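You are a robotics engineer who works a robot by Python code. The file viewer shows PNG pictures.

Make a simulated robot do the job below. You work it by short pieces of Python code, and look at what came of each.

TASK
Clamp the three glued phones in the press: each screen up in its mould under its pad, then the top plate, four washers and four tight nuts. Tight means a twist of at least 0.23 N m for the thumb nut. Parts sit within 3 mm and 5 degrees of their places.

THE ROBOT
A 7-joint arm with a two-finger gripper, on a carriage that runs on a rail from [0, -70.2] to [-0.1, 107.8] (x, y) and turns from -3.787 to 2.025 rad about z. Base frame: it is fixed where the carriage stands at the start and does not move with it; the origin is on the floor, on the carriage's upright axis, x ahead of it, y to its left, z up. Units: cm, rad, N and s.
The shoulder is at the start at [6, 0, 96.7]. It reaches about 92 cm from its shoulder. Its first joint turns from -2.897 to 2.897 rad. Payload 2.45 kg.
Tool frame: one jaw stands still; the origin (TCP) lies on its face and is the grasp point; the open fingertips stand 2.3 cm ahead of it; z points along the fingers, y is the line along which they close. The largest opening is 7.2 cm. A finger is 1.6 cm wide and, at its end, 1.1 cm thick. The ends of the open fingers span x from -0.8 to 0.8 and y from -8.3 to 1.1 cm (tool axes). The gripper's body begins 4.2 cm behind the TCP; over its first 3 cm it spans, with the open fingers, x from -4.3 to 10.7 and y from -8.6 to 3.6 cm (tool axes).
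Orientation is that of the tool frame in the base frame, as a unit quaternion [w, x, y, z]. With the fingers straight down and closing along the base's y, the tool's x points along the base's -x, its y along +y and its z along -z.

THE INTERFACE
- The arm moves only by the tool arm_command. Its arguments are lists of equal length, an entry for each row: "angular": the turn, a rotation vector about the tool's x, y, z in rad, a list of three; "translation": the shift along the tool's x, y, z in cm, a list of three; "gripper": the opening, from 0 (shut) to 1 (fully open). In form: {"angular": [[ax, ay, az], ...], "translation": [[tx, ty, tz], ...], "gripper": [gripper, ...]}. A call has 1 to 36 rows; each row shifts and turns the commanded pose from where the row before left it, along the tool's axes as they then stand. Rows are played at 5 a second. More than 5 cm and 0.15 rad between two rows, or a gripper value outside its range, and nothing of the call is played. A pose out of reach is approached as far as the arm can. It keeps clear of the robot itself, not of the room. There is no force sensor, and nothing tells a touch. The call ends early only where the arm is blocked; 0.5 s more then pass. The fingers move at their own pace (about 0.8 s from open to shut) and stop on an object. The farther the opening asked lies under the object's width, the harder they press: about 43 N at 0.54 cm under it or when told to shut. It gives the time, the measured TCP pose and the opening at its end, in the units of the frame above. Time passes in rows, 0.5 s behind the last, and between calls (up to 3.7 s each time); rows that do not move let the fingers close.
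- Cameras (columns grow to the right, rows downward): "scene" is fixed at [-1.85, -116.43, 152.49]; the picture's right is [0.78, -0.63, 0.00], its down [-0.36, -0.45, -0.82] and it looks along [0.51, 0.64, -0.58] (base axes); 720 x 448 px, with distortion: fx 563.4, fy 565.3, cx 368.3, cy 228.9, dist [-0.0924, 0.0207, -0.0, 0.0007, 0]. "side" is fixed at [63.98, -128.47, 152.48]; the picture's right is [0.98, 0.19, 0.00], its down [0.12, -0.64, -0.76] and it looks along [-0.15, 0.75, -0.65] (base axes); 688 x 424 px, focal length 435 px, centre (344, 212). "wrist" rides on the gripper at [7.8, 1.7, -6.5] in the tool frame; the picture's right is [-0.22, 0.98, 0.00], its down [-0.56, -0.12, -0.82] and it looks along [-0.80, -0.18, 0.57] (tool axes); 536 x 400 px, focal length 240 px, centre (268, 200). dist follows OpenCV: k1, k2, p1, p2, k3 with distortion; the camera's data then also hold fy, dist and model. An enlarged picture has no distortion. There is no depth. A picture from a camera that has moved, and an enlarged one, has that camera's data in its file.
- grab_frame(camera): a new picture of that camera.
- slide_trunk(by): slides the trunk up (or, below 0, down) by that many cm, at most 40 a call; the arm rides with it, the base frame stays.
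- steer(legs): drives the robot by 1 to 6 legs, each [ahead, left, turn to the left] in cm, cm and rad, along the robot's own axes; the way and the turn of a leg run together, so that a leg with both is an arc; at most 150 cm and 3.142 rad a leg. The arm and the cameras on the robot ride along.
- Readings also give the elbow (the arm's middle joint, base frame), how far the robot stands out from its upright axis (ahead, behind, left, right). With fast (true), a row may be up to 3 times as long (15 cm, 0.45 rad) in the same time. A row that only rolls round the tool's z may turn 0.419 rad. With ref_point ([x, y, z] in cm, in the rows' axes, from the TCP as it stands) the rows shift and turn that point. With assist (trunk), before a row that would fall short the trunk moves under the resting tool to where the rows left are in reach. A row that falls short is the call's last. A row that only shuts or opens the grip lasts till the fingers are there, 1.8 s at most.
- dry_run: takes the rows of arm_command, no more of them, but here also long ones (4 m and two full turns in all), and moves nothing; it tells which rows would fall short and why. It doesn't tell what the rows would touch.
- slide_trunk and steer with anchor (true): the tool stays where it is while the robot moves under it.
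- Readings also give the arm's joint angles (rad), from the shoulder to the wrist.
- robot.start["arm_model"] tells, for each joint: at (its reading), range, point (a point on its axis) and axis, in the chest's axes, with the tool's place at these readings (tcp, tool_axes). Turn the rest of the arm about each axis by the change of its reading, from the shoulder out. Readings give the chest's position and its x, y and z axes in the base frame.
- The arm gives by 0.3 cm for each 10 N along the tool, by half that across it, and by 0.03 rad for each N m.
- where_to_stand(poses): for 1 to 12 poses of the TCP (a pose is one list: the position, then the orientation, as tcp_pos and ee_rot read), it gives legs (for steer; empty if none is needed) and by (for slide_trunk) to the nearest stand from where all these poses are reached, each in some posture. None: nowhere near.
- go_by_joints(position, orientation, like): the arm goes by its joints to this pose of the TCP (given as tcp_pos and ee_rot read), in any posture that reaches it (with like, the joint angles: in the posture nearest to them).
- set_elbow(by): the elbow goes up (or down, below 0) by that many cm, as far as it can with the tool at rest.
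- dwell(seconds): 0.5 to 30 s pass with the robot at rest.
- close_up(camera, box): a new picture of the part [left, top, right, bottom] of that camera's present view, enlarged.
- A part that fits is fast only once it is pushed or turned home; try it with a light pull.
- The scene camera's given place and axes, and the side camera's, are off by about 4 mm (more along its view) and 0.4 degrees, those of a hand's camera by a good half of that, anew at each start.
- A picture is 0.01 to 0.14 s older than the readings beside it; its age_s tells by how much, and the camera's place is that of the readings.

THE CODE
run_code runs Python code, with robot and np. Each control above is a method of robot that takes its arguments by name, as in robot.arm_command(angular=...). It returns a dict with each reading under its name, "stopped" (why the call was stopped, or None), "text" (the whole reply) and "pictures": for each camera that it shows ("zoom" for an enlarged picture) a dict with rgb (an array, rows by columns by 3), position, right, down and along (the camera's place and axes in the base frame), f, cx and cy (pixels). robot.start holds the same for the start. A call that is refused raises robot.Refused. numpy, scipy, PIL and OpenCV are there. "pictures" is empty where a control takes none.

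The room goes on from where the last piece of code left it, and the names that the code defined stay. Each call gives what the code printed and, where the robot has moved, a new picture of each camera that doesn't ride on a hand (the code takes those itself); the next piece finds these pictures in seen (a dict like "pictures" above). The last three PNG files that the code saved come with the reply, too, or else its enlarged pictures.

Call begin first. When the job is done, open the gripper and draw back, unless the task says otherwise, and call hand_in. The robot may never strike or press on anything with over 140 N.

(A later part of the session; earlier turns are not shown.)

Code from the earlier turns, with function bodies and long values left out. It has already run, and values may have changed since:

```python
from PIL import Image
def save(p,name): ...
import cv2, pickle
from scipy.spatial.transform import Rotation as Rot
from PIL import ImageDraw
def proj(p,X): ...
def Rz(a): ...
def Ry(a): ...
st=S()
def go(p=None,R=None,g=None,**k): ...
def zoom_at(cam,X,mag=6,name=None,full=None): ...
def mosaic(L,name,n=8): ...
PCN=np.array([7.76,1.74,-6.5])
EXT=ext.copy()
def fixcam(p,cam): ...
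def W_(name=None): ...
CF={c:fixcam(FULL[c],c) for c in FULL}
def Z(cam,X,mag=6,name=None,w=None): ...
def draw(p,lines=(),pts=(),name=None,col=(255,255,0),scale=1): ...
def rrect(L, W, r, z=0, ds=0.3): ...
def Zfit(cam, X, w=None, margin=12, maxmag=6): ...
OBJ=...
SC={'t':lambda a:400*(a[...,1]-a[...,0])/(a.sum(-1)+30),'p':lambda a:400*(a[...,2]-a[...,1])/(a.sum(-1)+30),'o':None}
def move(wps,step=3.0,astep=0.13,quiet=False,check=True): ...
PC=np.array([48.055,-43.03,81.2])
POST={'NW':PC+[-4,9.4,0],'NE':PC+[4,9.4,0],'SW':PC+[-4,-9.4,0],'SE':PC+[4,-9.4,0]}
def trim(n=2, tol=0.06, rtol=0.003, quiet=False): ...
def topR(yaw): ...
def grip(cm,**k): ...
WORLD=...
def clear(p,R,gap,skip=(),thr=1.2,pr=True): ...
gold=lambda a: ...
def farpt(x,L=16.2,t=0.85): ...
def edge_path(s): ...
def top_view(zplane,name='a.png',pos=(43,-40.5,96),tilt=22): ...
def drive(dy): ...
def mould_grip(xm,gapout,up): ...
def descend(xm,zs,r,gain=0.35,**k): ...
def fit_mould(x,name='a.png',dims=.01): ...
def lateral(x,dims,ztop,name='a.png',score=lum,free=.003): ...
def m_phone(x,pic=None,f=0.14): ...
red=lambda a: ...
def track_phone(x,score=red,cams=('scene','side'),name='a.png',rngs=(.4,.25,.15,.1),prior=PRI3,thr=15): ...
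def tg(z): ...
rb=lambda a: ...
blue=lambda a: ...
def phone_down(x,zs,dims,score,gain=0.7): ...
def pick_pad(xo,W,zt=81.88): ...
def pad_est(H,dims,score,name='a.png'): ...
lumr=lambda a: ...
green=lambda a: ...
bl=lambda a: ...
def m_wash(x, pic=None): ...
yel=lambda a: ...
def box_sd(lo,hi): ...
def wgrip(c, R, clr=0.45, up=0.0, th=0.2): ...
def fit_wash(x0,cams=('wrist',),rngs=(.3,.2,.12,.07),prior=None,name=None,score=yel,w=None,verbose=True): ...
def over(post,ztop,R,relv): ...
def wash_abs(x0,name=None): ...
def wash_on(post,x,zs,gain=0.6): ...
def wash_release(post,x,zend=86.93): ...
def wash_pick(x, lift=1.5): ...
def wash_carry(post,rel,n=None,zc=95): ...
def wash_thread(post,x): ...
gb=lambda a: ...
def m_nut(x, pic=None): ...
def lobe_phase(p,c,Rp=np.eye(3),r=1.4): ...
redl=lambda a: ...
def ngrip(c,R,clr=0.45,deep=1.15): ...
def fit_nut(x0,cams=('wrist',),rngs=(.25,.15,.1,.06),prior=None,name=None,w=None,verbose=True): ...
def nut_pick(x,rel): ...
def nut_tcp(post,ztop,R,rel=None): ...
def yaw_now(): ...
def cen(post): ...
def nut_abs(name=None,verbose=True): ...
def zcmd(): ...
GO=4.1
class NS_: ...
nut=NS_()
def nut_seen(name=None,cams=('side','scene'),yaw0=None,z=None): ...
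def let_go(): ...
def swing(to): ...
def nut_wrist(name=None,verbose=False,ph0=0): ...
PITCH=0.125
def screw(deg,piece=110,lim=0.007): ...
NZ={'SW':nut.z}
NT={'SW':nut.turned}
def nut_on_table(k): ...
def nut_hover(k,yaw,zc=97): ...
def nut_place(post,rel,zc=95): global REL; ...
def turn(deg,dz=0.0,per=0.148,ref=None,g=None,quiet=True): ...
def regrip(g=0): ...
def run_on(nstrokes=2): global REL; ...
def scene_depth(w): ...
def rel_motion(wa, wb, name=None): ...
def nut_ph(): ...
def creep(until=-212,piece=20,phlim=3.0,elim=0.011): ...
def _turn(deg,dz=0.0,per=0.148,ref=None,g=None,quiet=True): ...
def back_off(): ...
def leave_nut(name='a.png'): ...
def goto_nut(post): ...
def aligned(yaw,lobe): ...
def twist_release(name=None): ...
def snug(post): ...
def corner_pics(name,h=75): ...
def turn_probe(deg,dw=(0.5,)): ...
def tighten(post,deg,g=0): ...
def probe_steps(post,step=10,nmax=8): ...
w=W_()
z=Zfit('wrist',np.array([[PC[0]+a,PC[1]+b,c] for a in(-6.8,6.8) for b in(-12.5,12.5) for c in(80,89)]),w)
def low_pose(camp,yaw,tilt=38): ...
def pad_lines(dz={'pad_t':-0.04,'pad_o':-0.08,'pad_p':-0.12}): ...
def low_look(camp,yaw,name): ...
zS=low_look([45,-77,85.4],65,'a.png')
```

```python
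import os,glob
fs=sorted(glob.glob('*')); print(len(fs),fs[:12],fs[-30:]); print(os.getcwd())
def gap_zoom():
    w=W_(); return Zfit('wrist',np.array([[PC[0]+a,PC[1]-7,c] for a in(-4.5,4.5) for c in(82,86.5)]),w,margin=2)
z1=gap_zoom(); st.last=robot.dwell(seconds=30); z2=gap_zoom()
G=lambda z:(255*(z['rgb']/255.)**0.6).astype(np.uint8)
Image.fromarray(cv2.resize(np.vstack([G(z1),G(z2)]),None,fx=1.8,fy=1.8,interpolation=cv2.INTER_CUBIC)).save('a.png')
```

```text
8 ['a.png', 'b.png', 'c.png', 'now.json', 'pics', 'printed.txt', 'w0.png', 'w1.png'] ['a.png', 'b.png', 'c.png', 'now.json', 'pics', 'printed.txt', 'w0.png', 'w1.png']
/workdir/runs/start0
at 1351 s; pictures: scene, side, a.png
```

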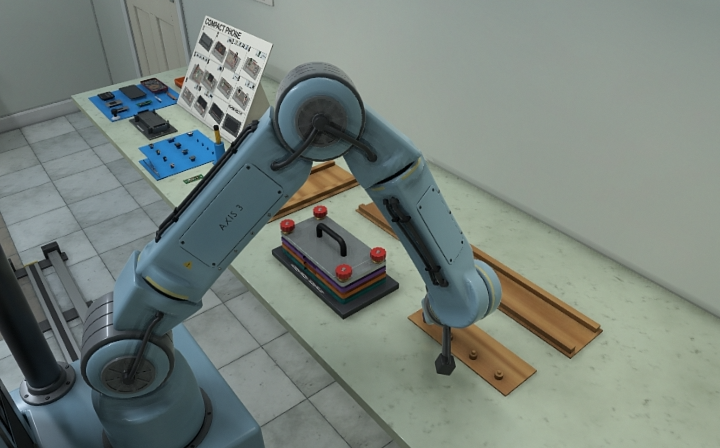

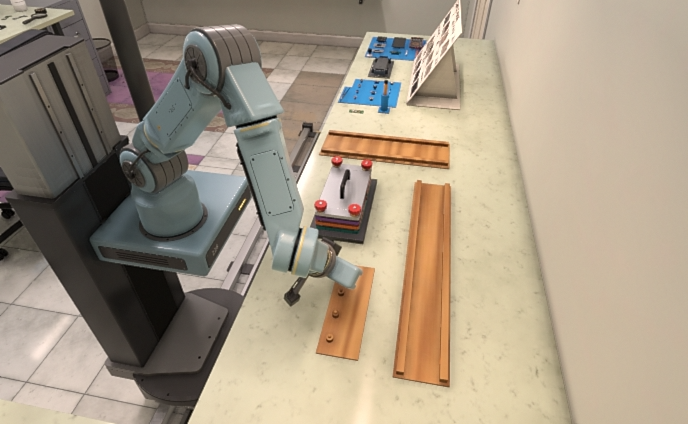

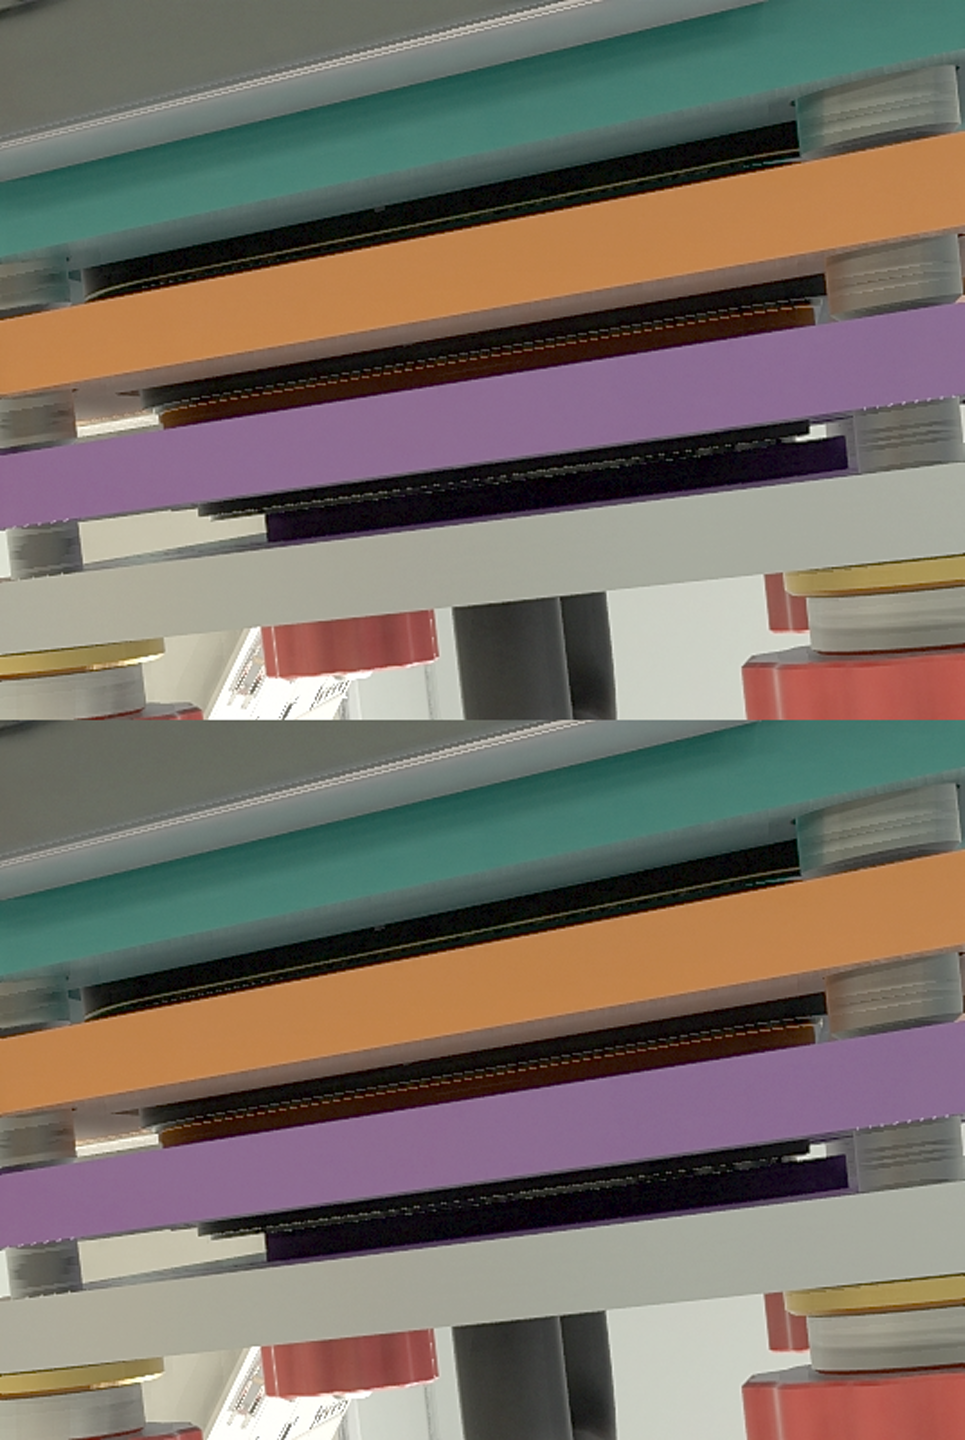

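```python
fs=sorted(glob.glob('pics/*.png')); print(len(fs),fs[:5],fs[-5:])
im=Image.open(fs[-3]); print(im.size,{k:str(v)[:400] for k,v in im.info.items()})
```

```text
2768 ['pics/000_scene.png', 'pics/000_side.png', 'pics/000_wrist.png', 'pics/001_scene.png', 'pics/001_side.png'] ['pics/993_zoom.png', 'pics/994_zoom.png', 'pics/995_zoom.png', 'pics/996_zoom.png', 'pics/997_zoom.png']
(688, 424) {}
at 1351 s; pictures: none, as the robot has not moved
```

```python
num=lambda f:int(os.path.basename(f).split('_')[0])
fs=sorted(fs,key=num); sc=[f for f in fs if f.endswith('_side.png')]; print(len(sc),[num(f) for f in sc][::8])
def sheet(files,name,crop=None,n=6,size=(240,160)):
    L=[]
    for f in files:
        I=Image.open(f).convert('RGB'); I=I.crop(crop) if crop else I; I=I.resize(size); ImageDraw.Draw(I).text((3,3),str(num(f)),fill=(255,255,0)); L.append(np.array(I))
    mosaic(L,name,n)
sel=[f for f in sc if 1000<num(f)<2300]; print(len(sel)); sheet(sel[::max(1,len(sel)//42)][:48],'a.png',crop=(220,120,460,360),n=8,size=(180,180))
```

```text
147 [0, 184, 293, 504, 595, 687, 791, 1046, 1130, 1298, 1594, 1805, 1948, 2113, 2262, 2393, 2708, 3353, 4202]
62
at 1351 s; pictures: a.png
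```

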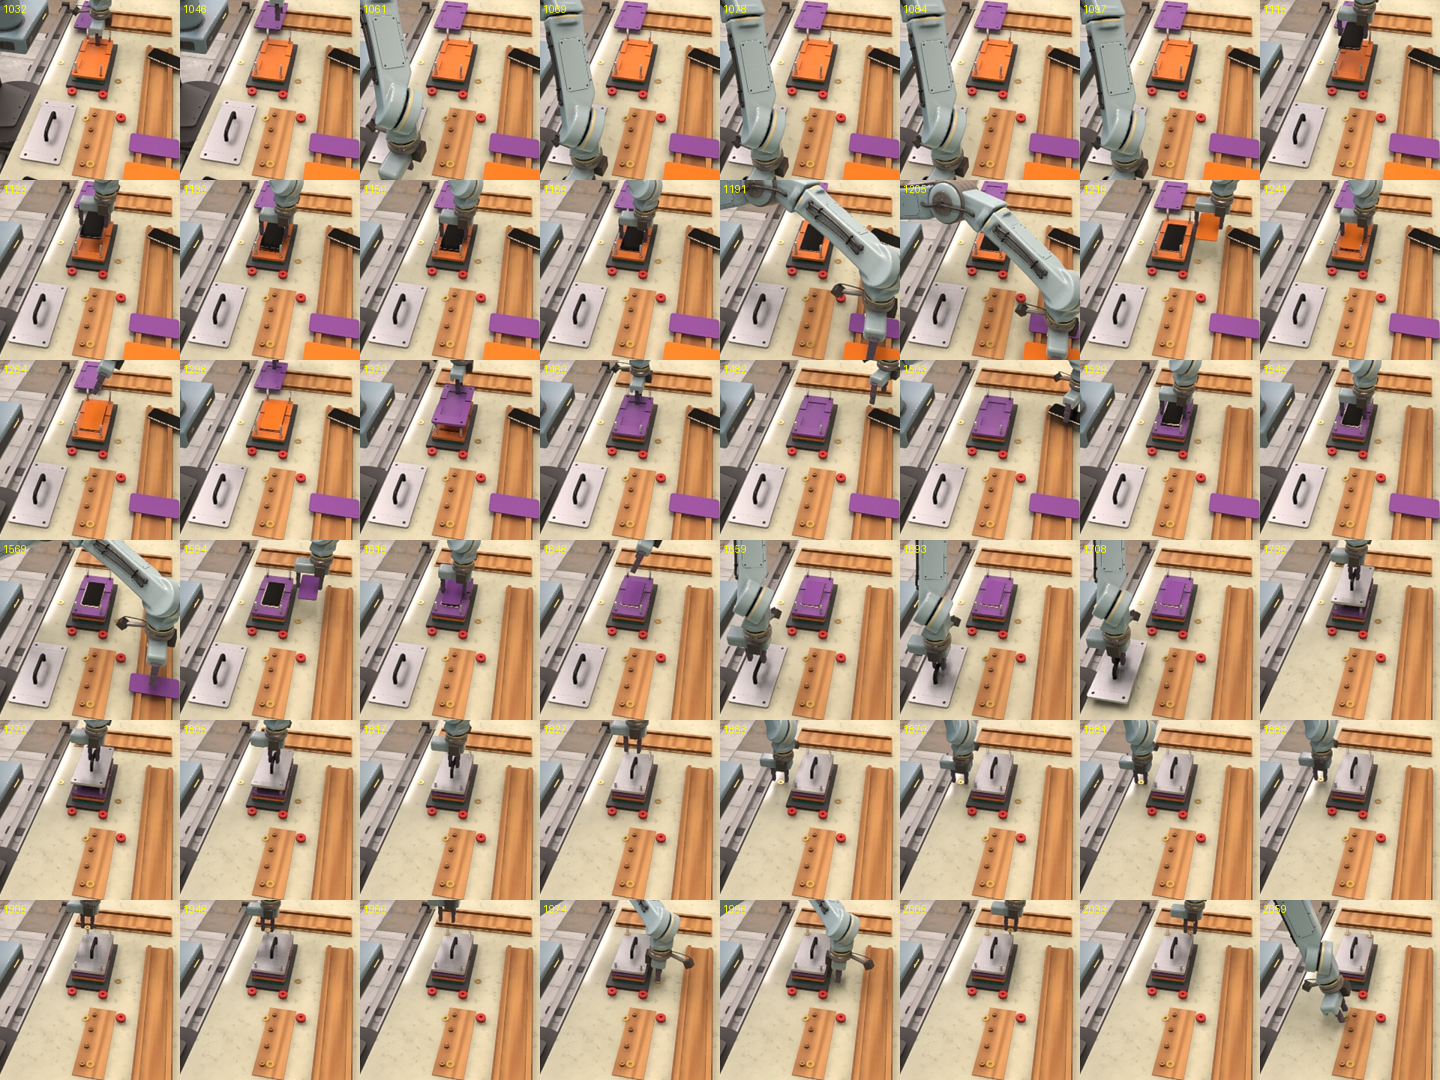

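```python
print([os.path.basename(f) for f in fs if 1728<=num(f)<=1736],[os.path.basename(f) for f in fs if 1664<=num(f)<=1680],[os.path.basename(f) for f in fs if 2055<=num(f)<=2090 and 'wrist' in f])
zs=[f for f in fs if 1728<=num(f)<=1736 and 'zoom' in f]
I=Image.open(zs[-1]).convert('RGB'); print(I.size)
q=dict(fixcam(zoom_at('scene',np.array([48,-43,88.]),3.5,None,full=CF['scene']),'scene')); q['rgb']=np.array(I)
x=OBJ['pad_p']; P,_=rrect(x[6],x[7],x[8]); 
im=draw(q,[],list((P@Rz(x[3]).T+[x[0],x[1],x[2]-0.4])[::4]),scale=3)
Image.fromarray(im[560:1150,600:1700]).save('a.png')
ws=[f for f in fs if 2055<=num(f)<=2090 and 'wrist' in f]
sheet(ws[:9],'b.png',n=3,size=(536,400))
```

```text
['1728_zoom.png', '1729_zoom.png', '1730_zoom.png', '1731_zoom.png', '1732_zoom.png', '1733_zoom.png', '1734_zoom.png', '1735_scene.png', '1735_side.png'] ['1664_zoom.png', '1665_zoom.png', '1666_zoom.png', '1667_zoom.png', '1668_zoom.png', '1669_zoom.png', '1670_zoom.png', '1671_zoom.png', '1674_wrist.png', '1676_wrist.png', '1678_wrist.png'] ['2055_wrist.png', '2057_wrist.png', '2060_wrist.png', '2064_wrist.png', '2068_wrist.png', '2072_wrist.png', '2074_wrist.png', '2077_wrist.png', '2078_wrist.png', '2080_wrist.png', '2085_wrist.png', '2086_wrist.png', '2088_wrist.png']
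(720, 450)
at 1351 s; pictures: a.png, b.png
```

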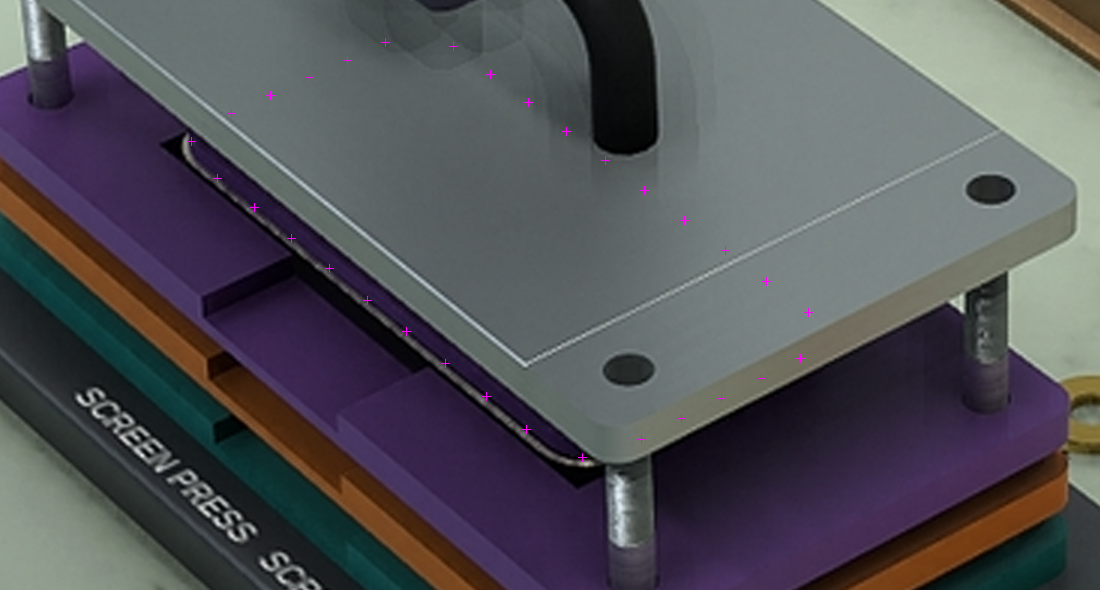

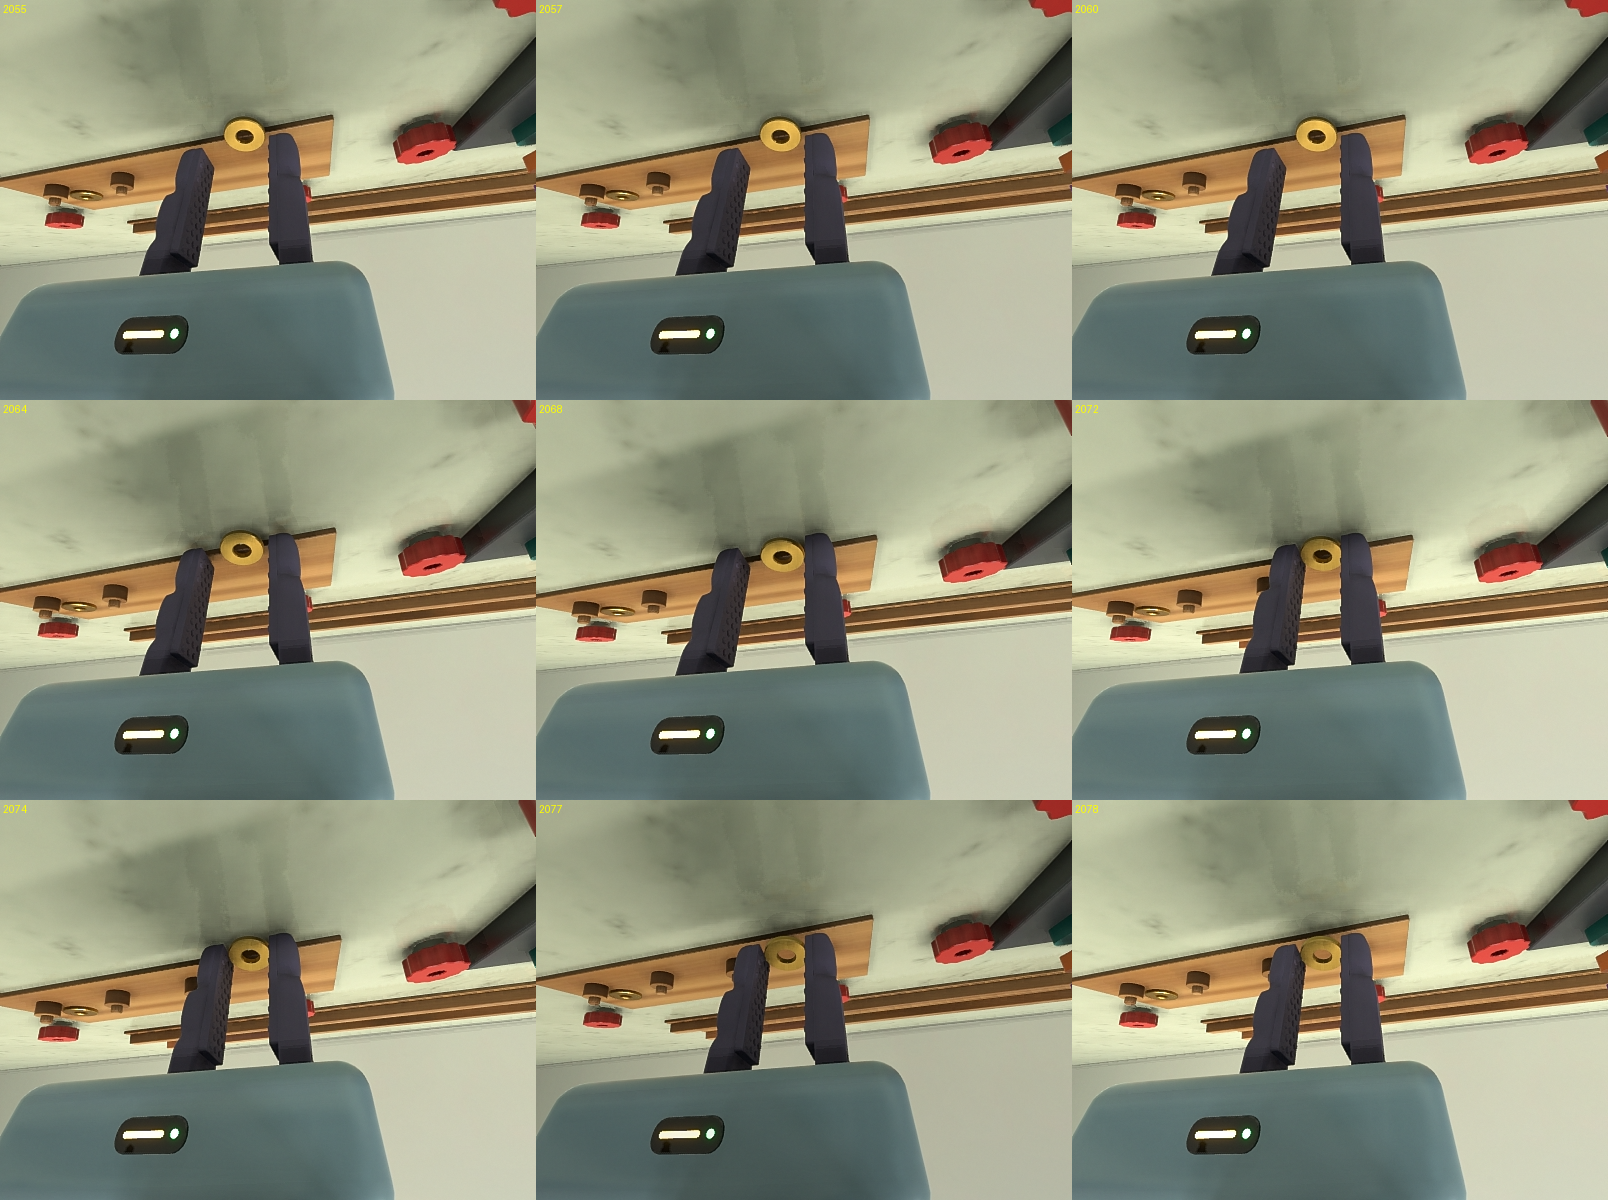

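```python
def level_view(z,name=None,half=7.0,res=90,ticks=True):
    o=z['position']; c=np.array([PC[0],PC[1],0.]); d=c-o; d[2]=0; D=np.linalg.norm(d); d/=D; r=np.array([d[1],-d[0],0])
    s=np.arange(-half,half,1/res); zz=np.arange(87.3,81.0,-1/res); S,ZZ=np.meshgrid(s,zz)
    Pw=c+S[...,None]*r+ZZ[...,None]*np.array([0,0,1.]); uv=proj(z,Pw.reshape(-1,3)).reshape(S.shape+(2,)).astype(np.float32)
    im=cv2.remap((255*(z['rgb']/255.)**0.55).astype(np.uint8),uv[...,0],uv[...,1],cv2.INTER_CUBIC)
    def toimg(P):
        v=P-o; t=D/(v@d); Q=o+v*t[:,None]; return np.stack([((Q-c)@r+half)*res,(87.3-Q[:,2])*res],1)
    out={}
    for k,ph,zt in(('pad_t','big',82.78),('pad_o','mid',84.26),('pad_p','small',85.67)):
        for kk,col,z0,z1 in((k,(255,0,255),zt-0.3,zt-0.1),(ph,(0,255,255),zt-0.65,zt-0.48)):
            x=OBJ[kk]; P,_=rrect(x[6],x[7],x[8]); P=P+[PC[0],PC[1],0]; q=toimg(P+[0,0,z0]); q1=toimg(P+[0,0,z1]); ii=[q[:,0].argmin(),q[:,0].argmax()]
            out[kk]=(q[ii,0],D/((P[ii]-o)@d))
            if ticks:
                for i in ii: cv2.line(im,tuple(int(round(a)) for a in q[i]),tuple(int(round(a)) for a in q1[i]),col,1)
    if name: Image.fromarray(im).save(name)
    return im,out
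def stack_zoom():
    w=W_(); return Zfit('wrist',np.array([[PC[0]+a,PC[1]+b,c] for a in(-4.6,4.6) for b in(-9.6,9.6) for c in(81.5,86.7)]),w,margin=1)
def low_go(camp,yaw,tilt=38,direct=False):
    p,R=low_pose(camp,yaw,tilt); cl=clear(p,R,0,thr=1.5); assert not cl or cl[0][0]>0.6
    wps=[] if direct else [([st.p[0],st.p[1],98],None,0,2.5),([p[0],p[1],98],R,0,3.0),(p+[0,0,3],None,None,2.5)]
    move(wps+[(p,R,0,0.8)],quiet=True); trim(1,quiet=True)
imS,o=level_view(zS); print(o)
low_go([45,-77,83.8],60,tilt=48,direct=True)
zS2=stack_zoom(); imS2,o=level_view(zS2); print(o)
Image.fromarray(np.vstack([imS,imS2])).save('a.png')
```

```text
{'pad_t': (array([ 289.399, 1107.039]), array([1.268, 1.254])), 'big': (array([ 270.802, 1128.362]), array([1.275, 1.26 ])), 'pad_o': (array([ 323.138, 1057.43 ]), array([1.236, 1.225])), 'mid': (array([ 306.309, 1076.285]), array([1.241, 1.23 ])), 'pad_p': (array([ 356.834, 1002.811]), array([0.867, 1.196])), 'small': (array([ 345.633, 1020.063]), array([0.865, 1.201]))}
[(1.24, 'fixed', 'pegs'), (1.24, 'moving', 'pegs')]
{'pad_t': (array([ 288.856, 1107.882]), array([1.27 , 1.256])), 'big': (array([ 270.212, 1129.259]), array([1.277, 1.262])), 'pad_o': (array([ 322.712, 1058.104]), array([1.238, 1.227])), 'mid': (array([ 305.847, 1077.002]), array([1.243, 1.232])), 'pad_p': (array([ 357.041, 1003.329]), array([0.866, 1.198])), 'small': (array([ 345.846, 1020.615]), array([1.21 , 1.202]))}
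at 1353 s; pictures: scene, side, a.png
```

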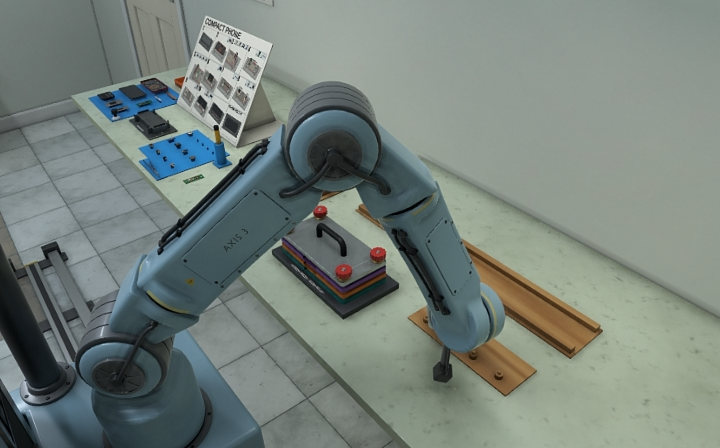

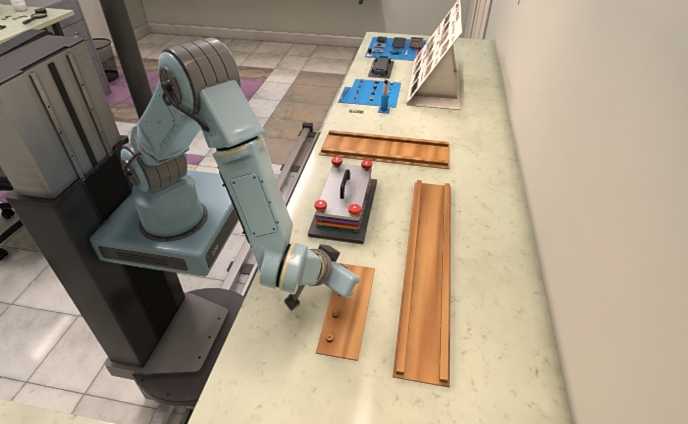

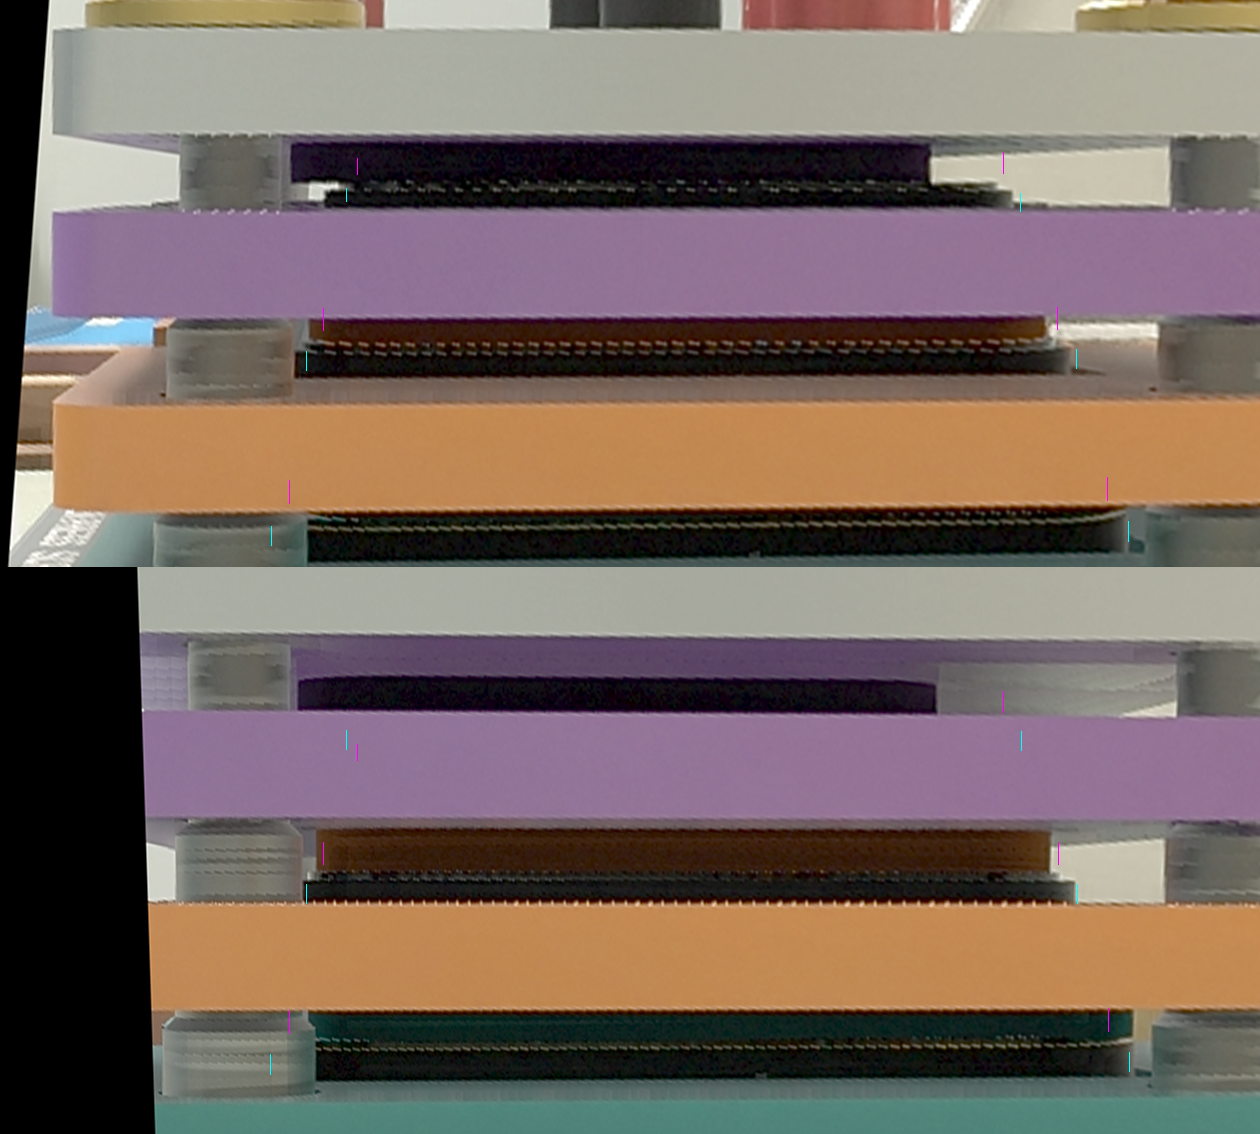

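```python
def can(camp,yaw,tilt):
    p,R=low_pose(camp,yaw,tilt); cl=clear(p,R,0,thr=1.5,pr=False)
    q=Rot.from_matrix(R).as_quat()[[3,0,1,2]]
    r=robot.where_to_stand(poses=[list(map(float,p))+list(map(float,q))]); print(camp,yaw,tilt,np.round(p,1),cl[:2],r['text'][:200])
can([26,-43,84],-25,46); can([26,-43,85],-25,40); can([33,-62,84],25,46); can([62,-66,84],95,46); can([70,-43,84.6],155,44); can([34,-22,84],-80,46); can([48,-12,85],-115,44)
print(st.last['text'][:1200])
```

```text
[26, -43, 84] -25 46 [ 34.5 -48.9  85.3] [] legs: []
by: -20.0
[26, -43, 85] -25 40 [ 34.6 -48.9  85.2] [] legs: []
by: -20.0
[33, -62, 84] 25 46 [ 43.  -59.2  85.3] [] legs: []
by: -10.0
[62, -66, 84] 95 46 [ 62.8 -55.7  85.3] [] legs: []
by: 0.0
[70, -43, 84.6] 155 44 [ 61.5 -37.1  85.5] [(1.48, 'cam', 'railE')] legs: [[-0.01, 7.86, 0.0]]
by: 0.0
[34, -22, 84] -80 46 [ 34.1 -32.3  85.3] [(1.14, 'cam', 'mrack')] legs: []
by: 0.0
[48, -12, 85] -115 44 [ 42.1 -20.5  85.9] [] legs: [[-0.01, 7.86, 0.0]]
by: 0.0
clock: 1352.8
tcp_pos: [51.53, -69.04, 85.49]
ee_rot: [0.355, -0.455, 0.791, 0.203]
finger_gap: 0.03
joint angles: [0.55, 0.702, -0.051, 1.997, 0.867, 1.147, -2.916]
elbow: [30.77, -70.27, 125.03]
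joints allow a turn about the tool's z of: [6.283, -1.92]
trunk travel left (down, up): [-45.0, 14.0]
robot x, y, heading: [0.07, -54.77, -0.002]
stands out: [57.4, 22.8, 183.7, 36.4]
chest position: [0.1, -54.81, 96.84]
chest axes: [[1.0, -0.0031, 0.0], [0.0031, 1.0, -0.0001], [0.0, 0.0001, 1.0]]
at 1353 s; pictures: scene, side
```

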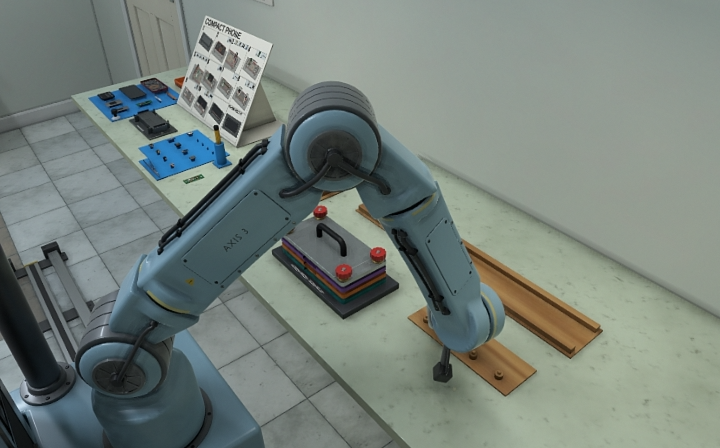

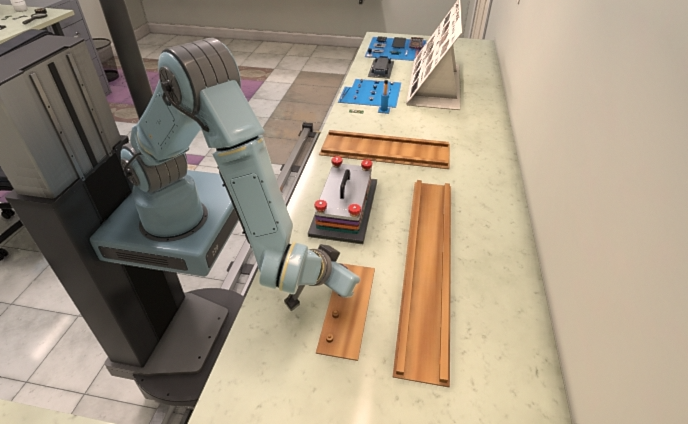

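```python
move([([st.p[0],st.p[1],98],None,0,2.5),([44,-50,99],topR(-10)@Ry(-15),0,3.0)],quiet=True)
low_go([33,-25,84.0],-75,tilt=46)
zN=stack_zoom(); imN,o=level_view(zN,'a.png',half=9,res=80); print(o,zN['position'])
```

```text
[]
{'pad_t': (array([   9.79 , 1238.308]), array([1.211, 0.875])), 'big': (array([ -10.552, 1252.754]), array([1.211, 0.875])), 'pad_o': (array([  84.991, 1198.492]), array([1.188, 0.886])), 'mid': (array([  65.801, 1211.887]), array([1.191, 0.886])), 'pad_p': (array([ 162.297, 1152.642]), array([1.15 , 0.897])), 'small': (array([ 144.527, 1165.471]), array([1.173, 0.897]))} [ 33.069 -24.924  83.99 ]
at 1361 s; pictures: scene, side, a.png
```

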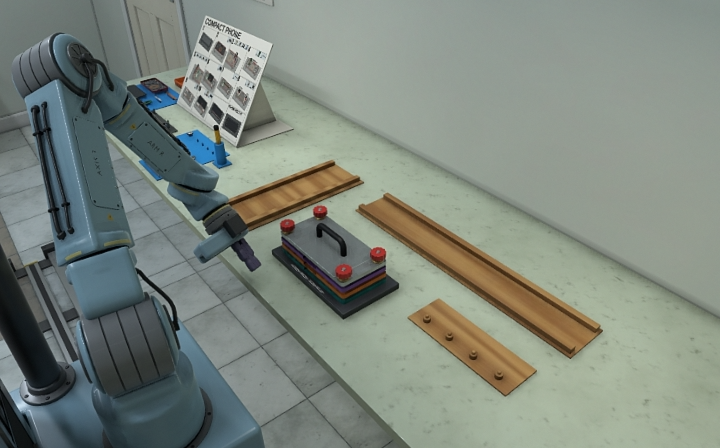

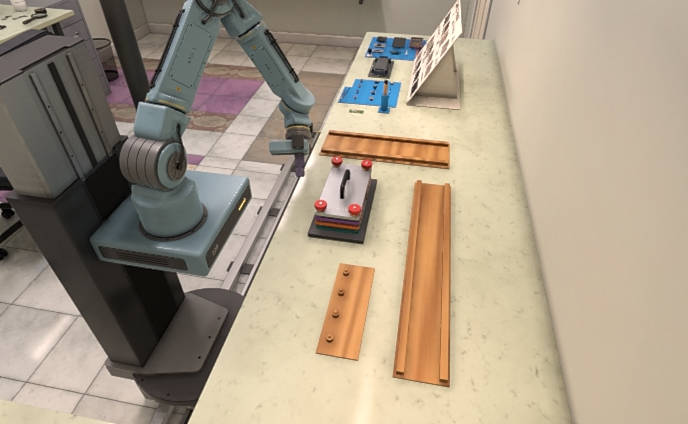

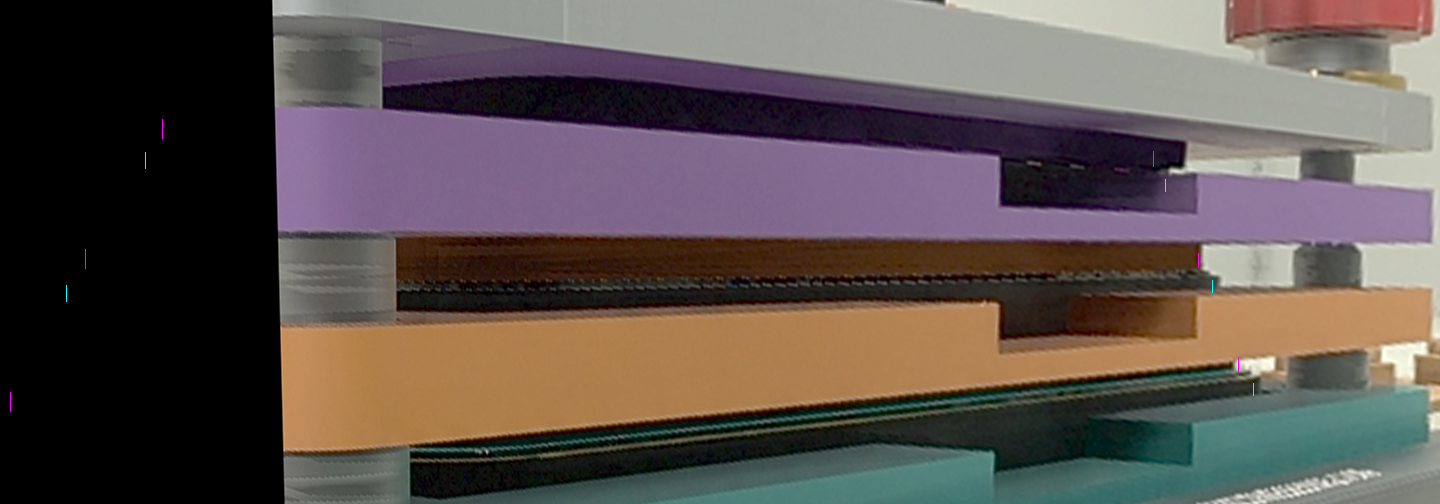

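```python
low_go([32,-23,83.8],-60,tilt=47,direct=True)
zN=stack_zoom(); imN,o=level_view(zN,half=9.5,res=76); print(o,zN['position'])
try:
    low_go([27,-30,83.8],-42,tilt=47,direct=True)
    zW=stack_zoom(); imW,o=level_view(zW,half=9.5,res=76); print(o,zW['position'])
    Image.fromarray(np.vstack([imN,imW])).save('a.png')
except Exception as e:
    print(e); Image.fromarray(imN).save('a.png')
```

```text
[]
{'pad_t': (array([  62.096, 1212.64 ]), array([1.198, 0.88 ])), 'big': (array([  42.911, 1226.368]), array([1.198, 0.88 ])), 'pad_o': (array([ 130.75, 1174.75]), array([1.158, 0.891])), 'mid': (array([ 113.104, 1187.476]), array([1.16 , 0.891])), 'pad_p': (array([ 201.339, 1131.169]), array([1.141, 0.901])), 'small': (array([ 184.863, 1143.357]), array([1.143, 0.901]))} [ 32.082 -22.938  83.724]
[]
{'pad_t': (array([  53.006, 1320.075]), array([1.067, 0.955])), 'big': (array([  38.563, 1335.908]), array([1.064, 0.957])), 'pad_o': (array([ 116.21 , 1269.392]), array([1.06, 0.96])), 'mid': (array([ 101.184, 1284.051]), array([1.06 , 0.961])), 'pad_p': (array([ 180.888, 1213.621]), array([1.057, 0.962])), 'small': (array([ 166.301, 1227.489]), array([1.057, 0.963]))} [ 27.037 -29.98   83.727]
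at 1366 s; pictures: scene, side, a.png
```

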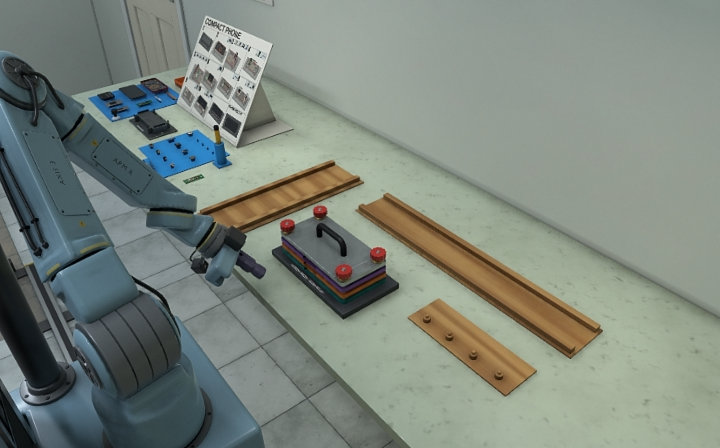

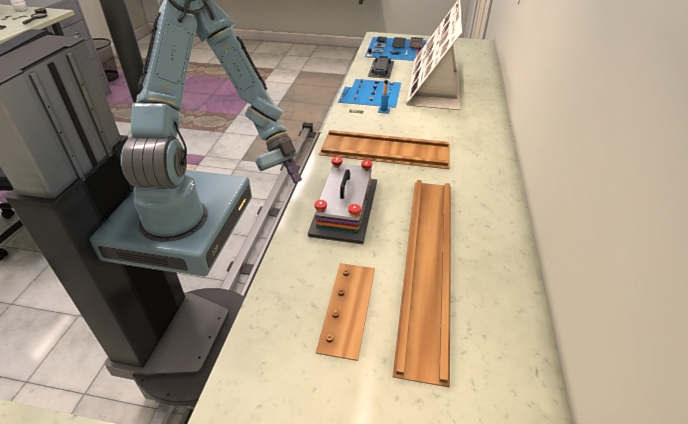

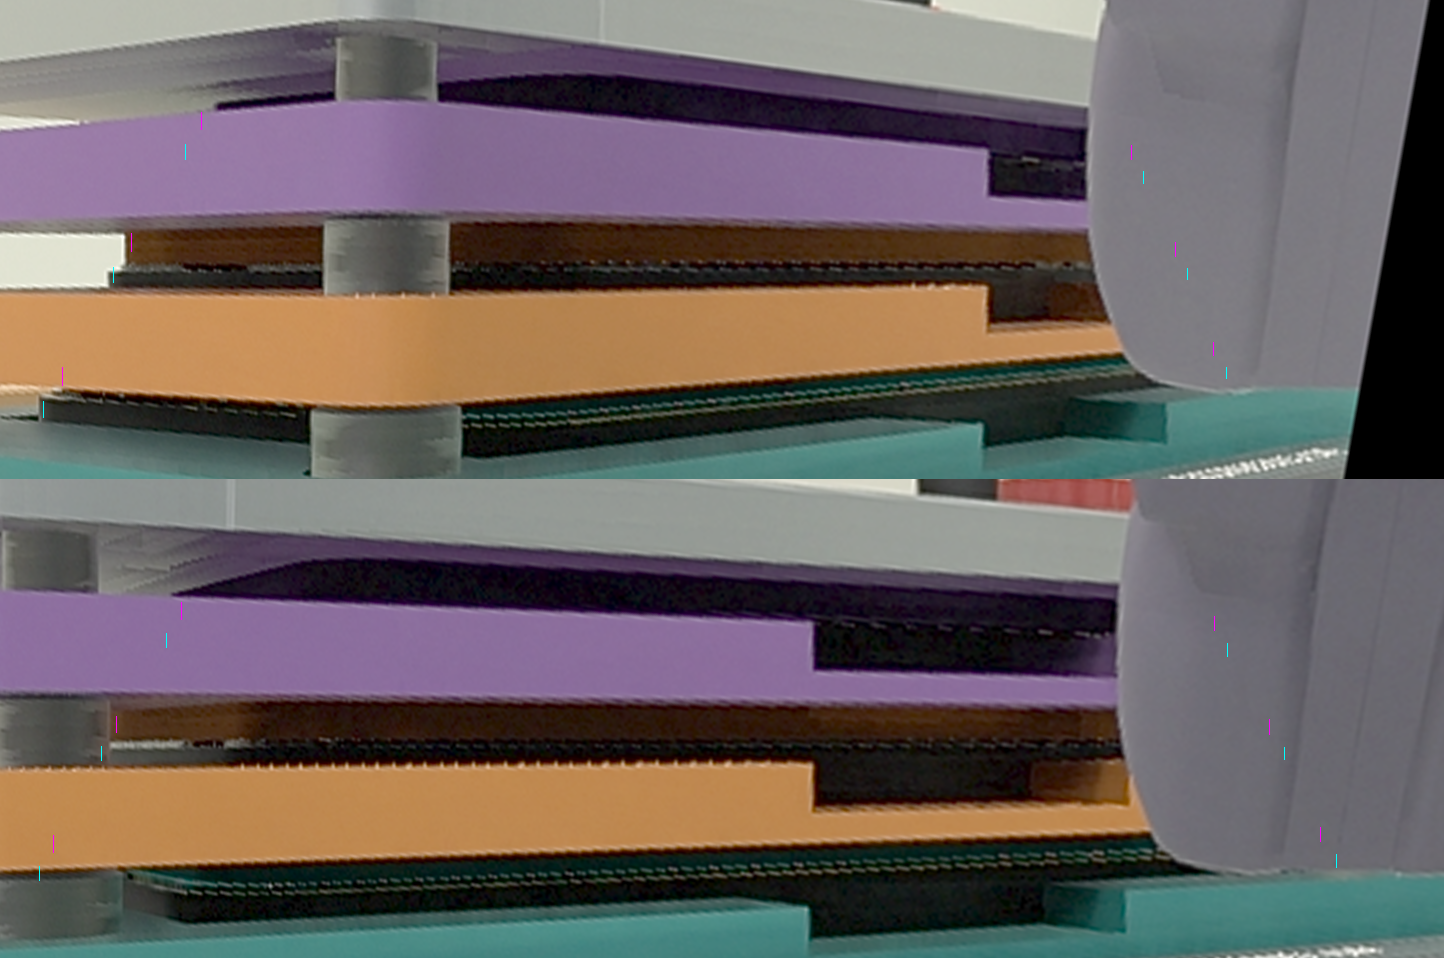

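```python
def from_view():
    move([([st.p[0],st.p[1],98],None,0,2.5),([45,-45,99],topR(-60),GO/7.2,3.0)],quiet=True); st.yaw=-60.
def unscrew(deg,first=0):
    if first:
        ph0,_,_=nut_ph(); turn(-first); ph,rel,e=nut_ph(); slip=(ph-ph0+15)%30-15; print('  first %d deg: slip %.1f e %.4f'%(first,slip,e[2]))
        if abs(slip)>5: return False
    left=deg-first
    while left>1e-6:
        d=min(300,left); turn(-d,dz=-PITCH*d/360); left-=d
    nut.z+=PITCH*deg/360; nut.turned-=deg; ph,rel,e=nut_ph(); print('  yaw',round(st.yaw),'turned',round(nut.turned),'ph',round(ph,1),rel); return True
NT.update(dict(NE=1535,SW=1504,NW=1475,SE=1493)); NZ.update(dict(NE=88.30,SW=88.373,NW=88.32,SE=88.368))
def slacken(post,deg=330):
    goto_nut(post); swing(aligned(-198,nut.lobe)); regrip(0); ok=unscrew(deg,first=12); grip(GO,quiet=True); leave_nut(); return ok
from_view()
print(slacken('NE'))
```

```text
above NE [-0.016 -1.984  3.139]
NE stands at [ 52.037 -33.673  88.313  13.619  -0.036   0.005]
regrip yaw -211.4 ph 0.1 -> -0.3 rel [ 0.177 -1.374  1.038] gap 2.85 cmd centre [-0.027  0.001  0.015]
  first 12 deg: slip -0.0 e 0.0020
  yaw 119 turned 1205 ph -0.1 [ 0.096 -1.399  1.112]
NE stands at [ 52.048 -33.704  88.445  13.299  -0.122  -0.078] expected 88.427
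True
at 1396 s; pictures: scene, side, a.png
```

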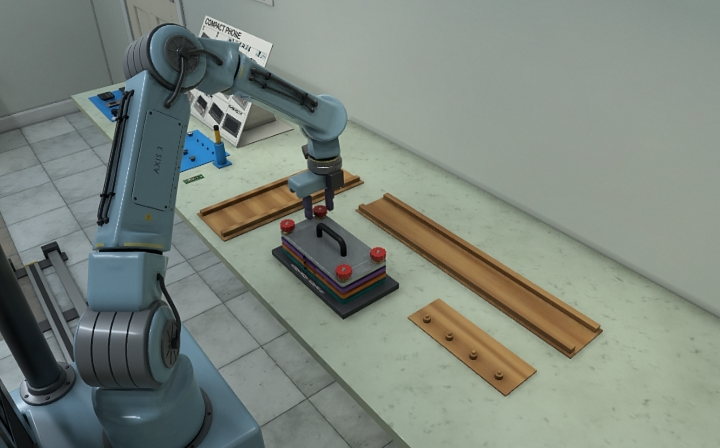

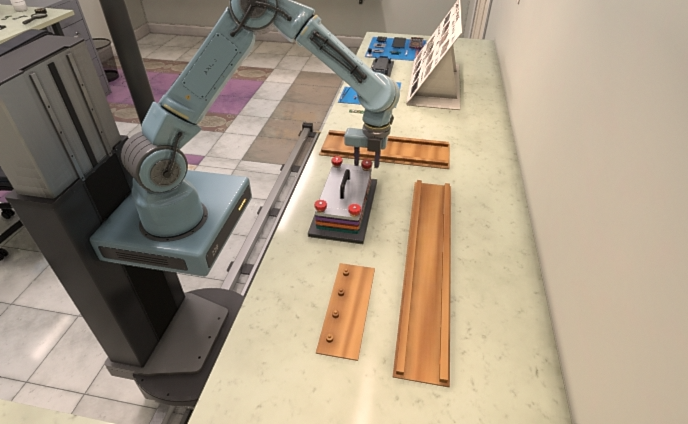

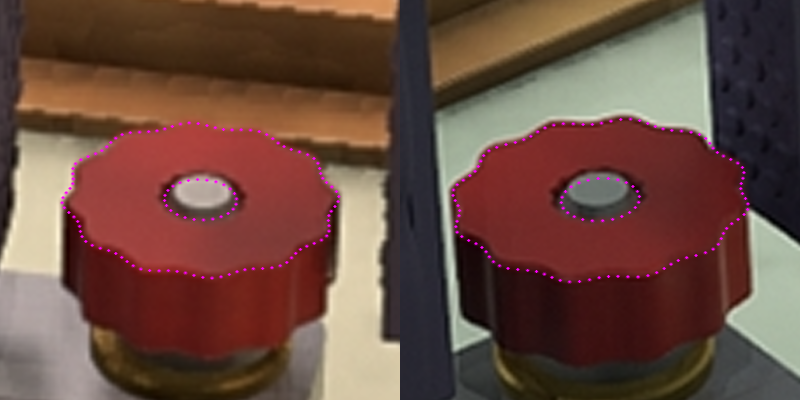

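```python
print(slacken('SW'))
def south_check(name='a.png',ref=True):
    move([([st.p[0],st.p[1],98],None,0,2.5)],quiet=True)
    low_go([45,-77,83.8],60,tilt=48)
    z=stack_zoom(); im,o=level_view(z); SC.append((st.last['clock'],z,im))
    Image.fromarray(np.vstack([SC[-2][2],im]) if ref else im).save(name); return z
SC=[(1353,zS2,imS2)]
z=south_check()
```

```text
above SW [-0.035 -2.015  3.2  ]
SW stands at [ 44.053 -52.468  88.365 -12.354  -0.175  -0.279]
regrip yaw -207.4 ph 0.1 -> 0.0 rel [ 0.031 -1.399  1.107] gap 2.83 cmd centre [-0.038 -0.073  0.008]
  first 12 deg: slip 1.6 e -0.0091
  yaw 123 turned 1174 ph 0.6 [-0.146 -1.494  1.243]
SW stands at [ 44.057 -52.467  88.469 -12.597  -0.134  -0.23 ] expected 88.48
True
[(1.24, 'fixed', 'pegs'), (1.24, 'moving', 'pegs')]
at 1431 s; pictures: scene, side, a.png
```

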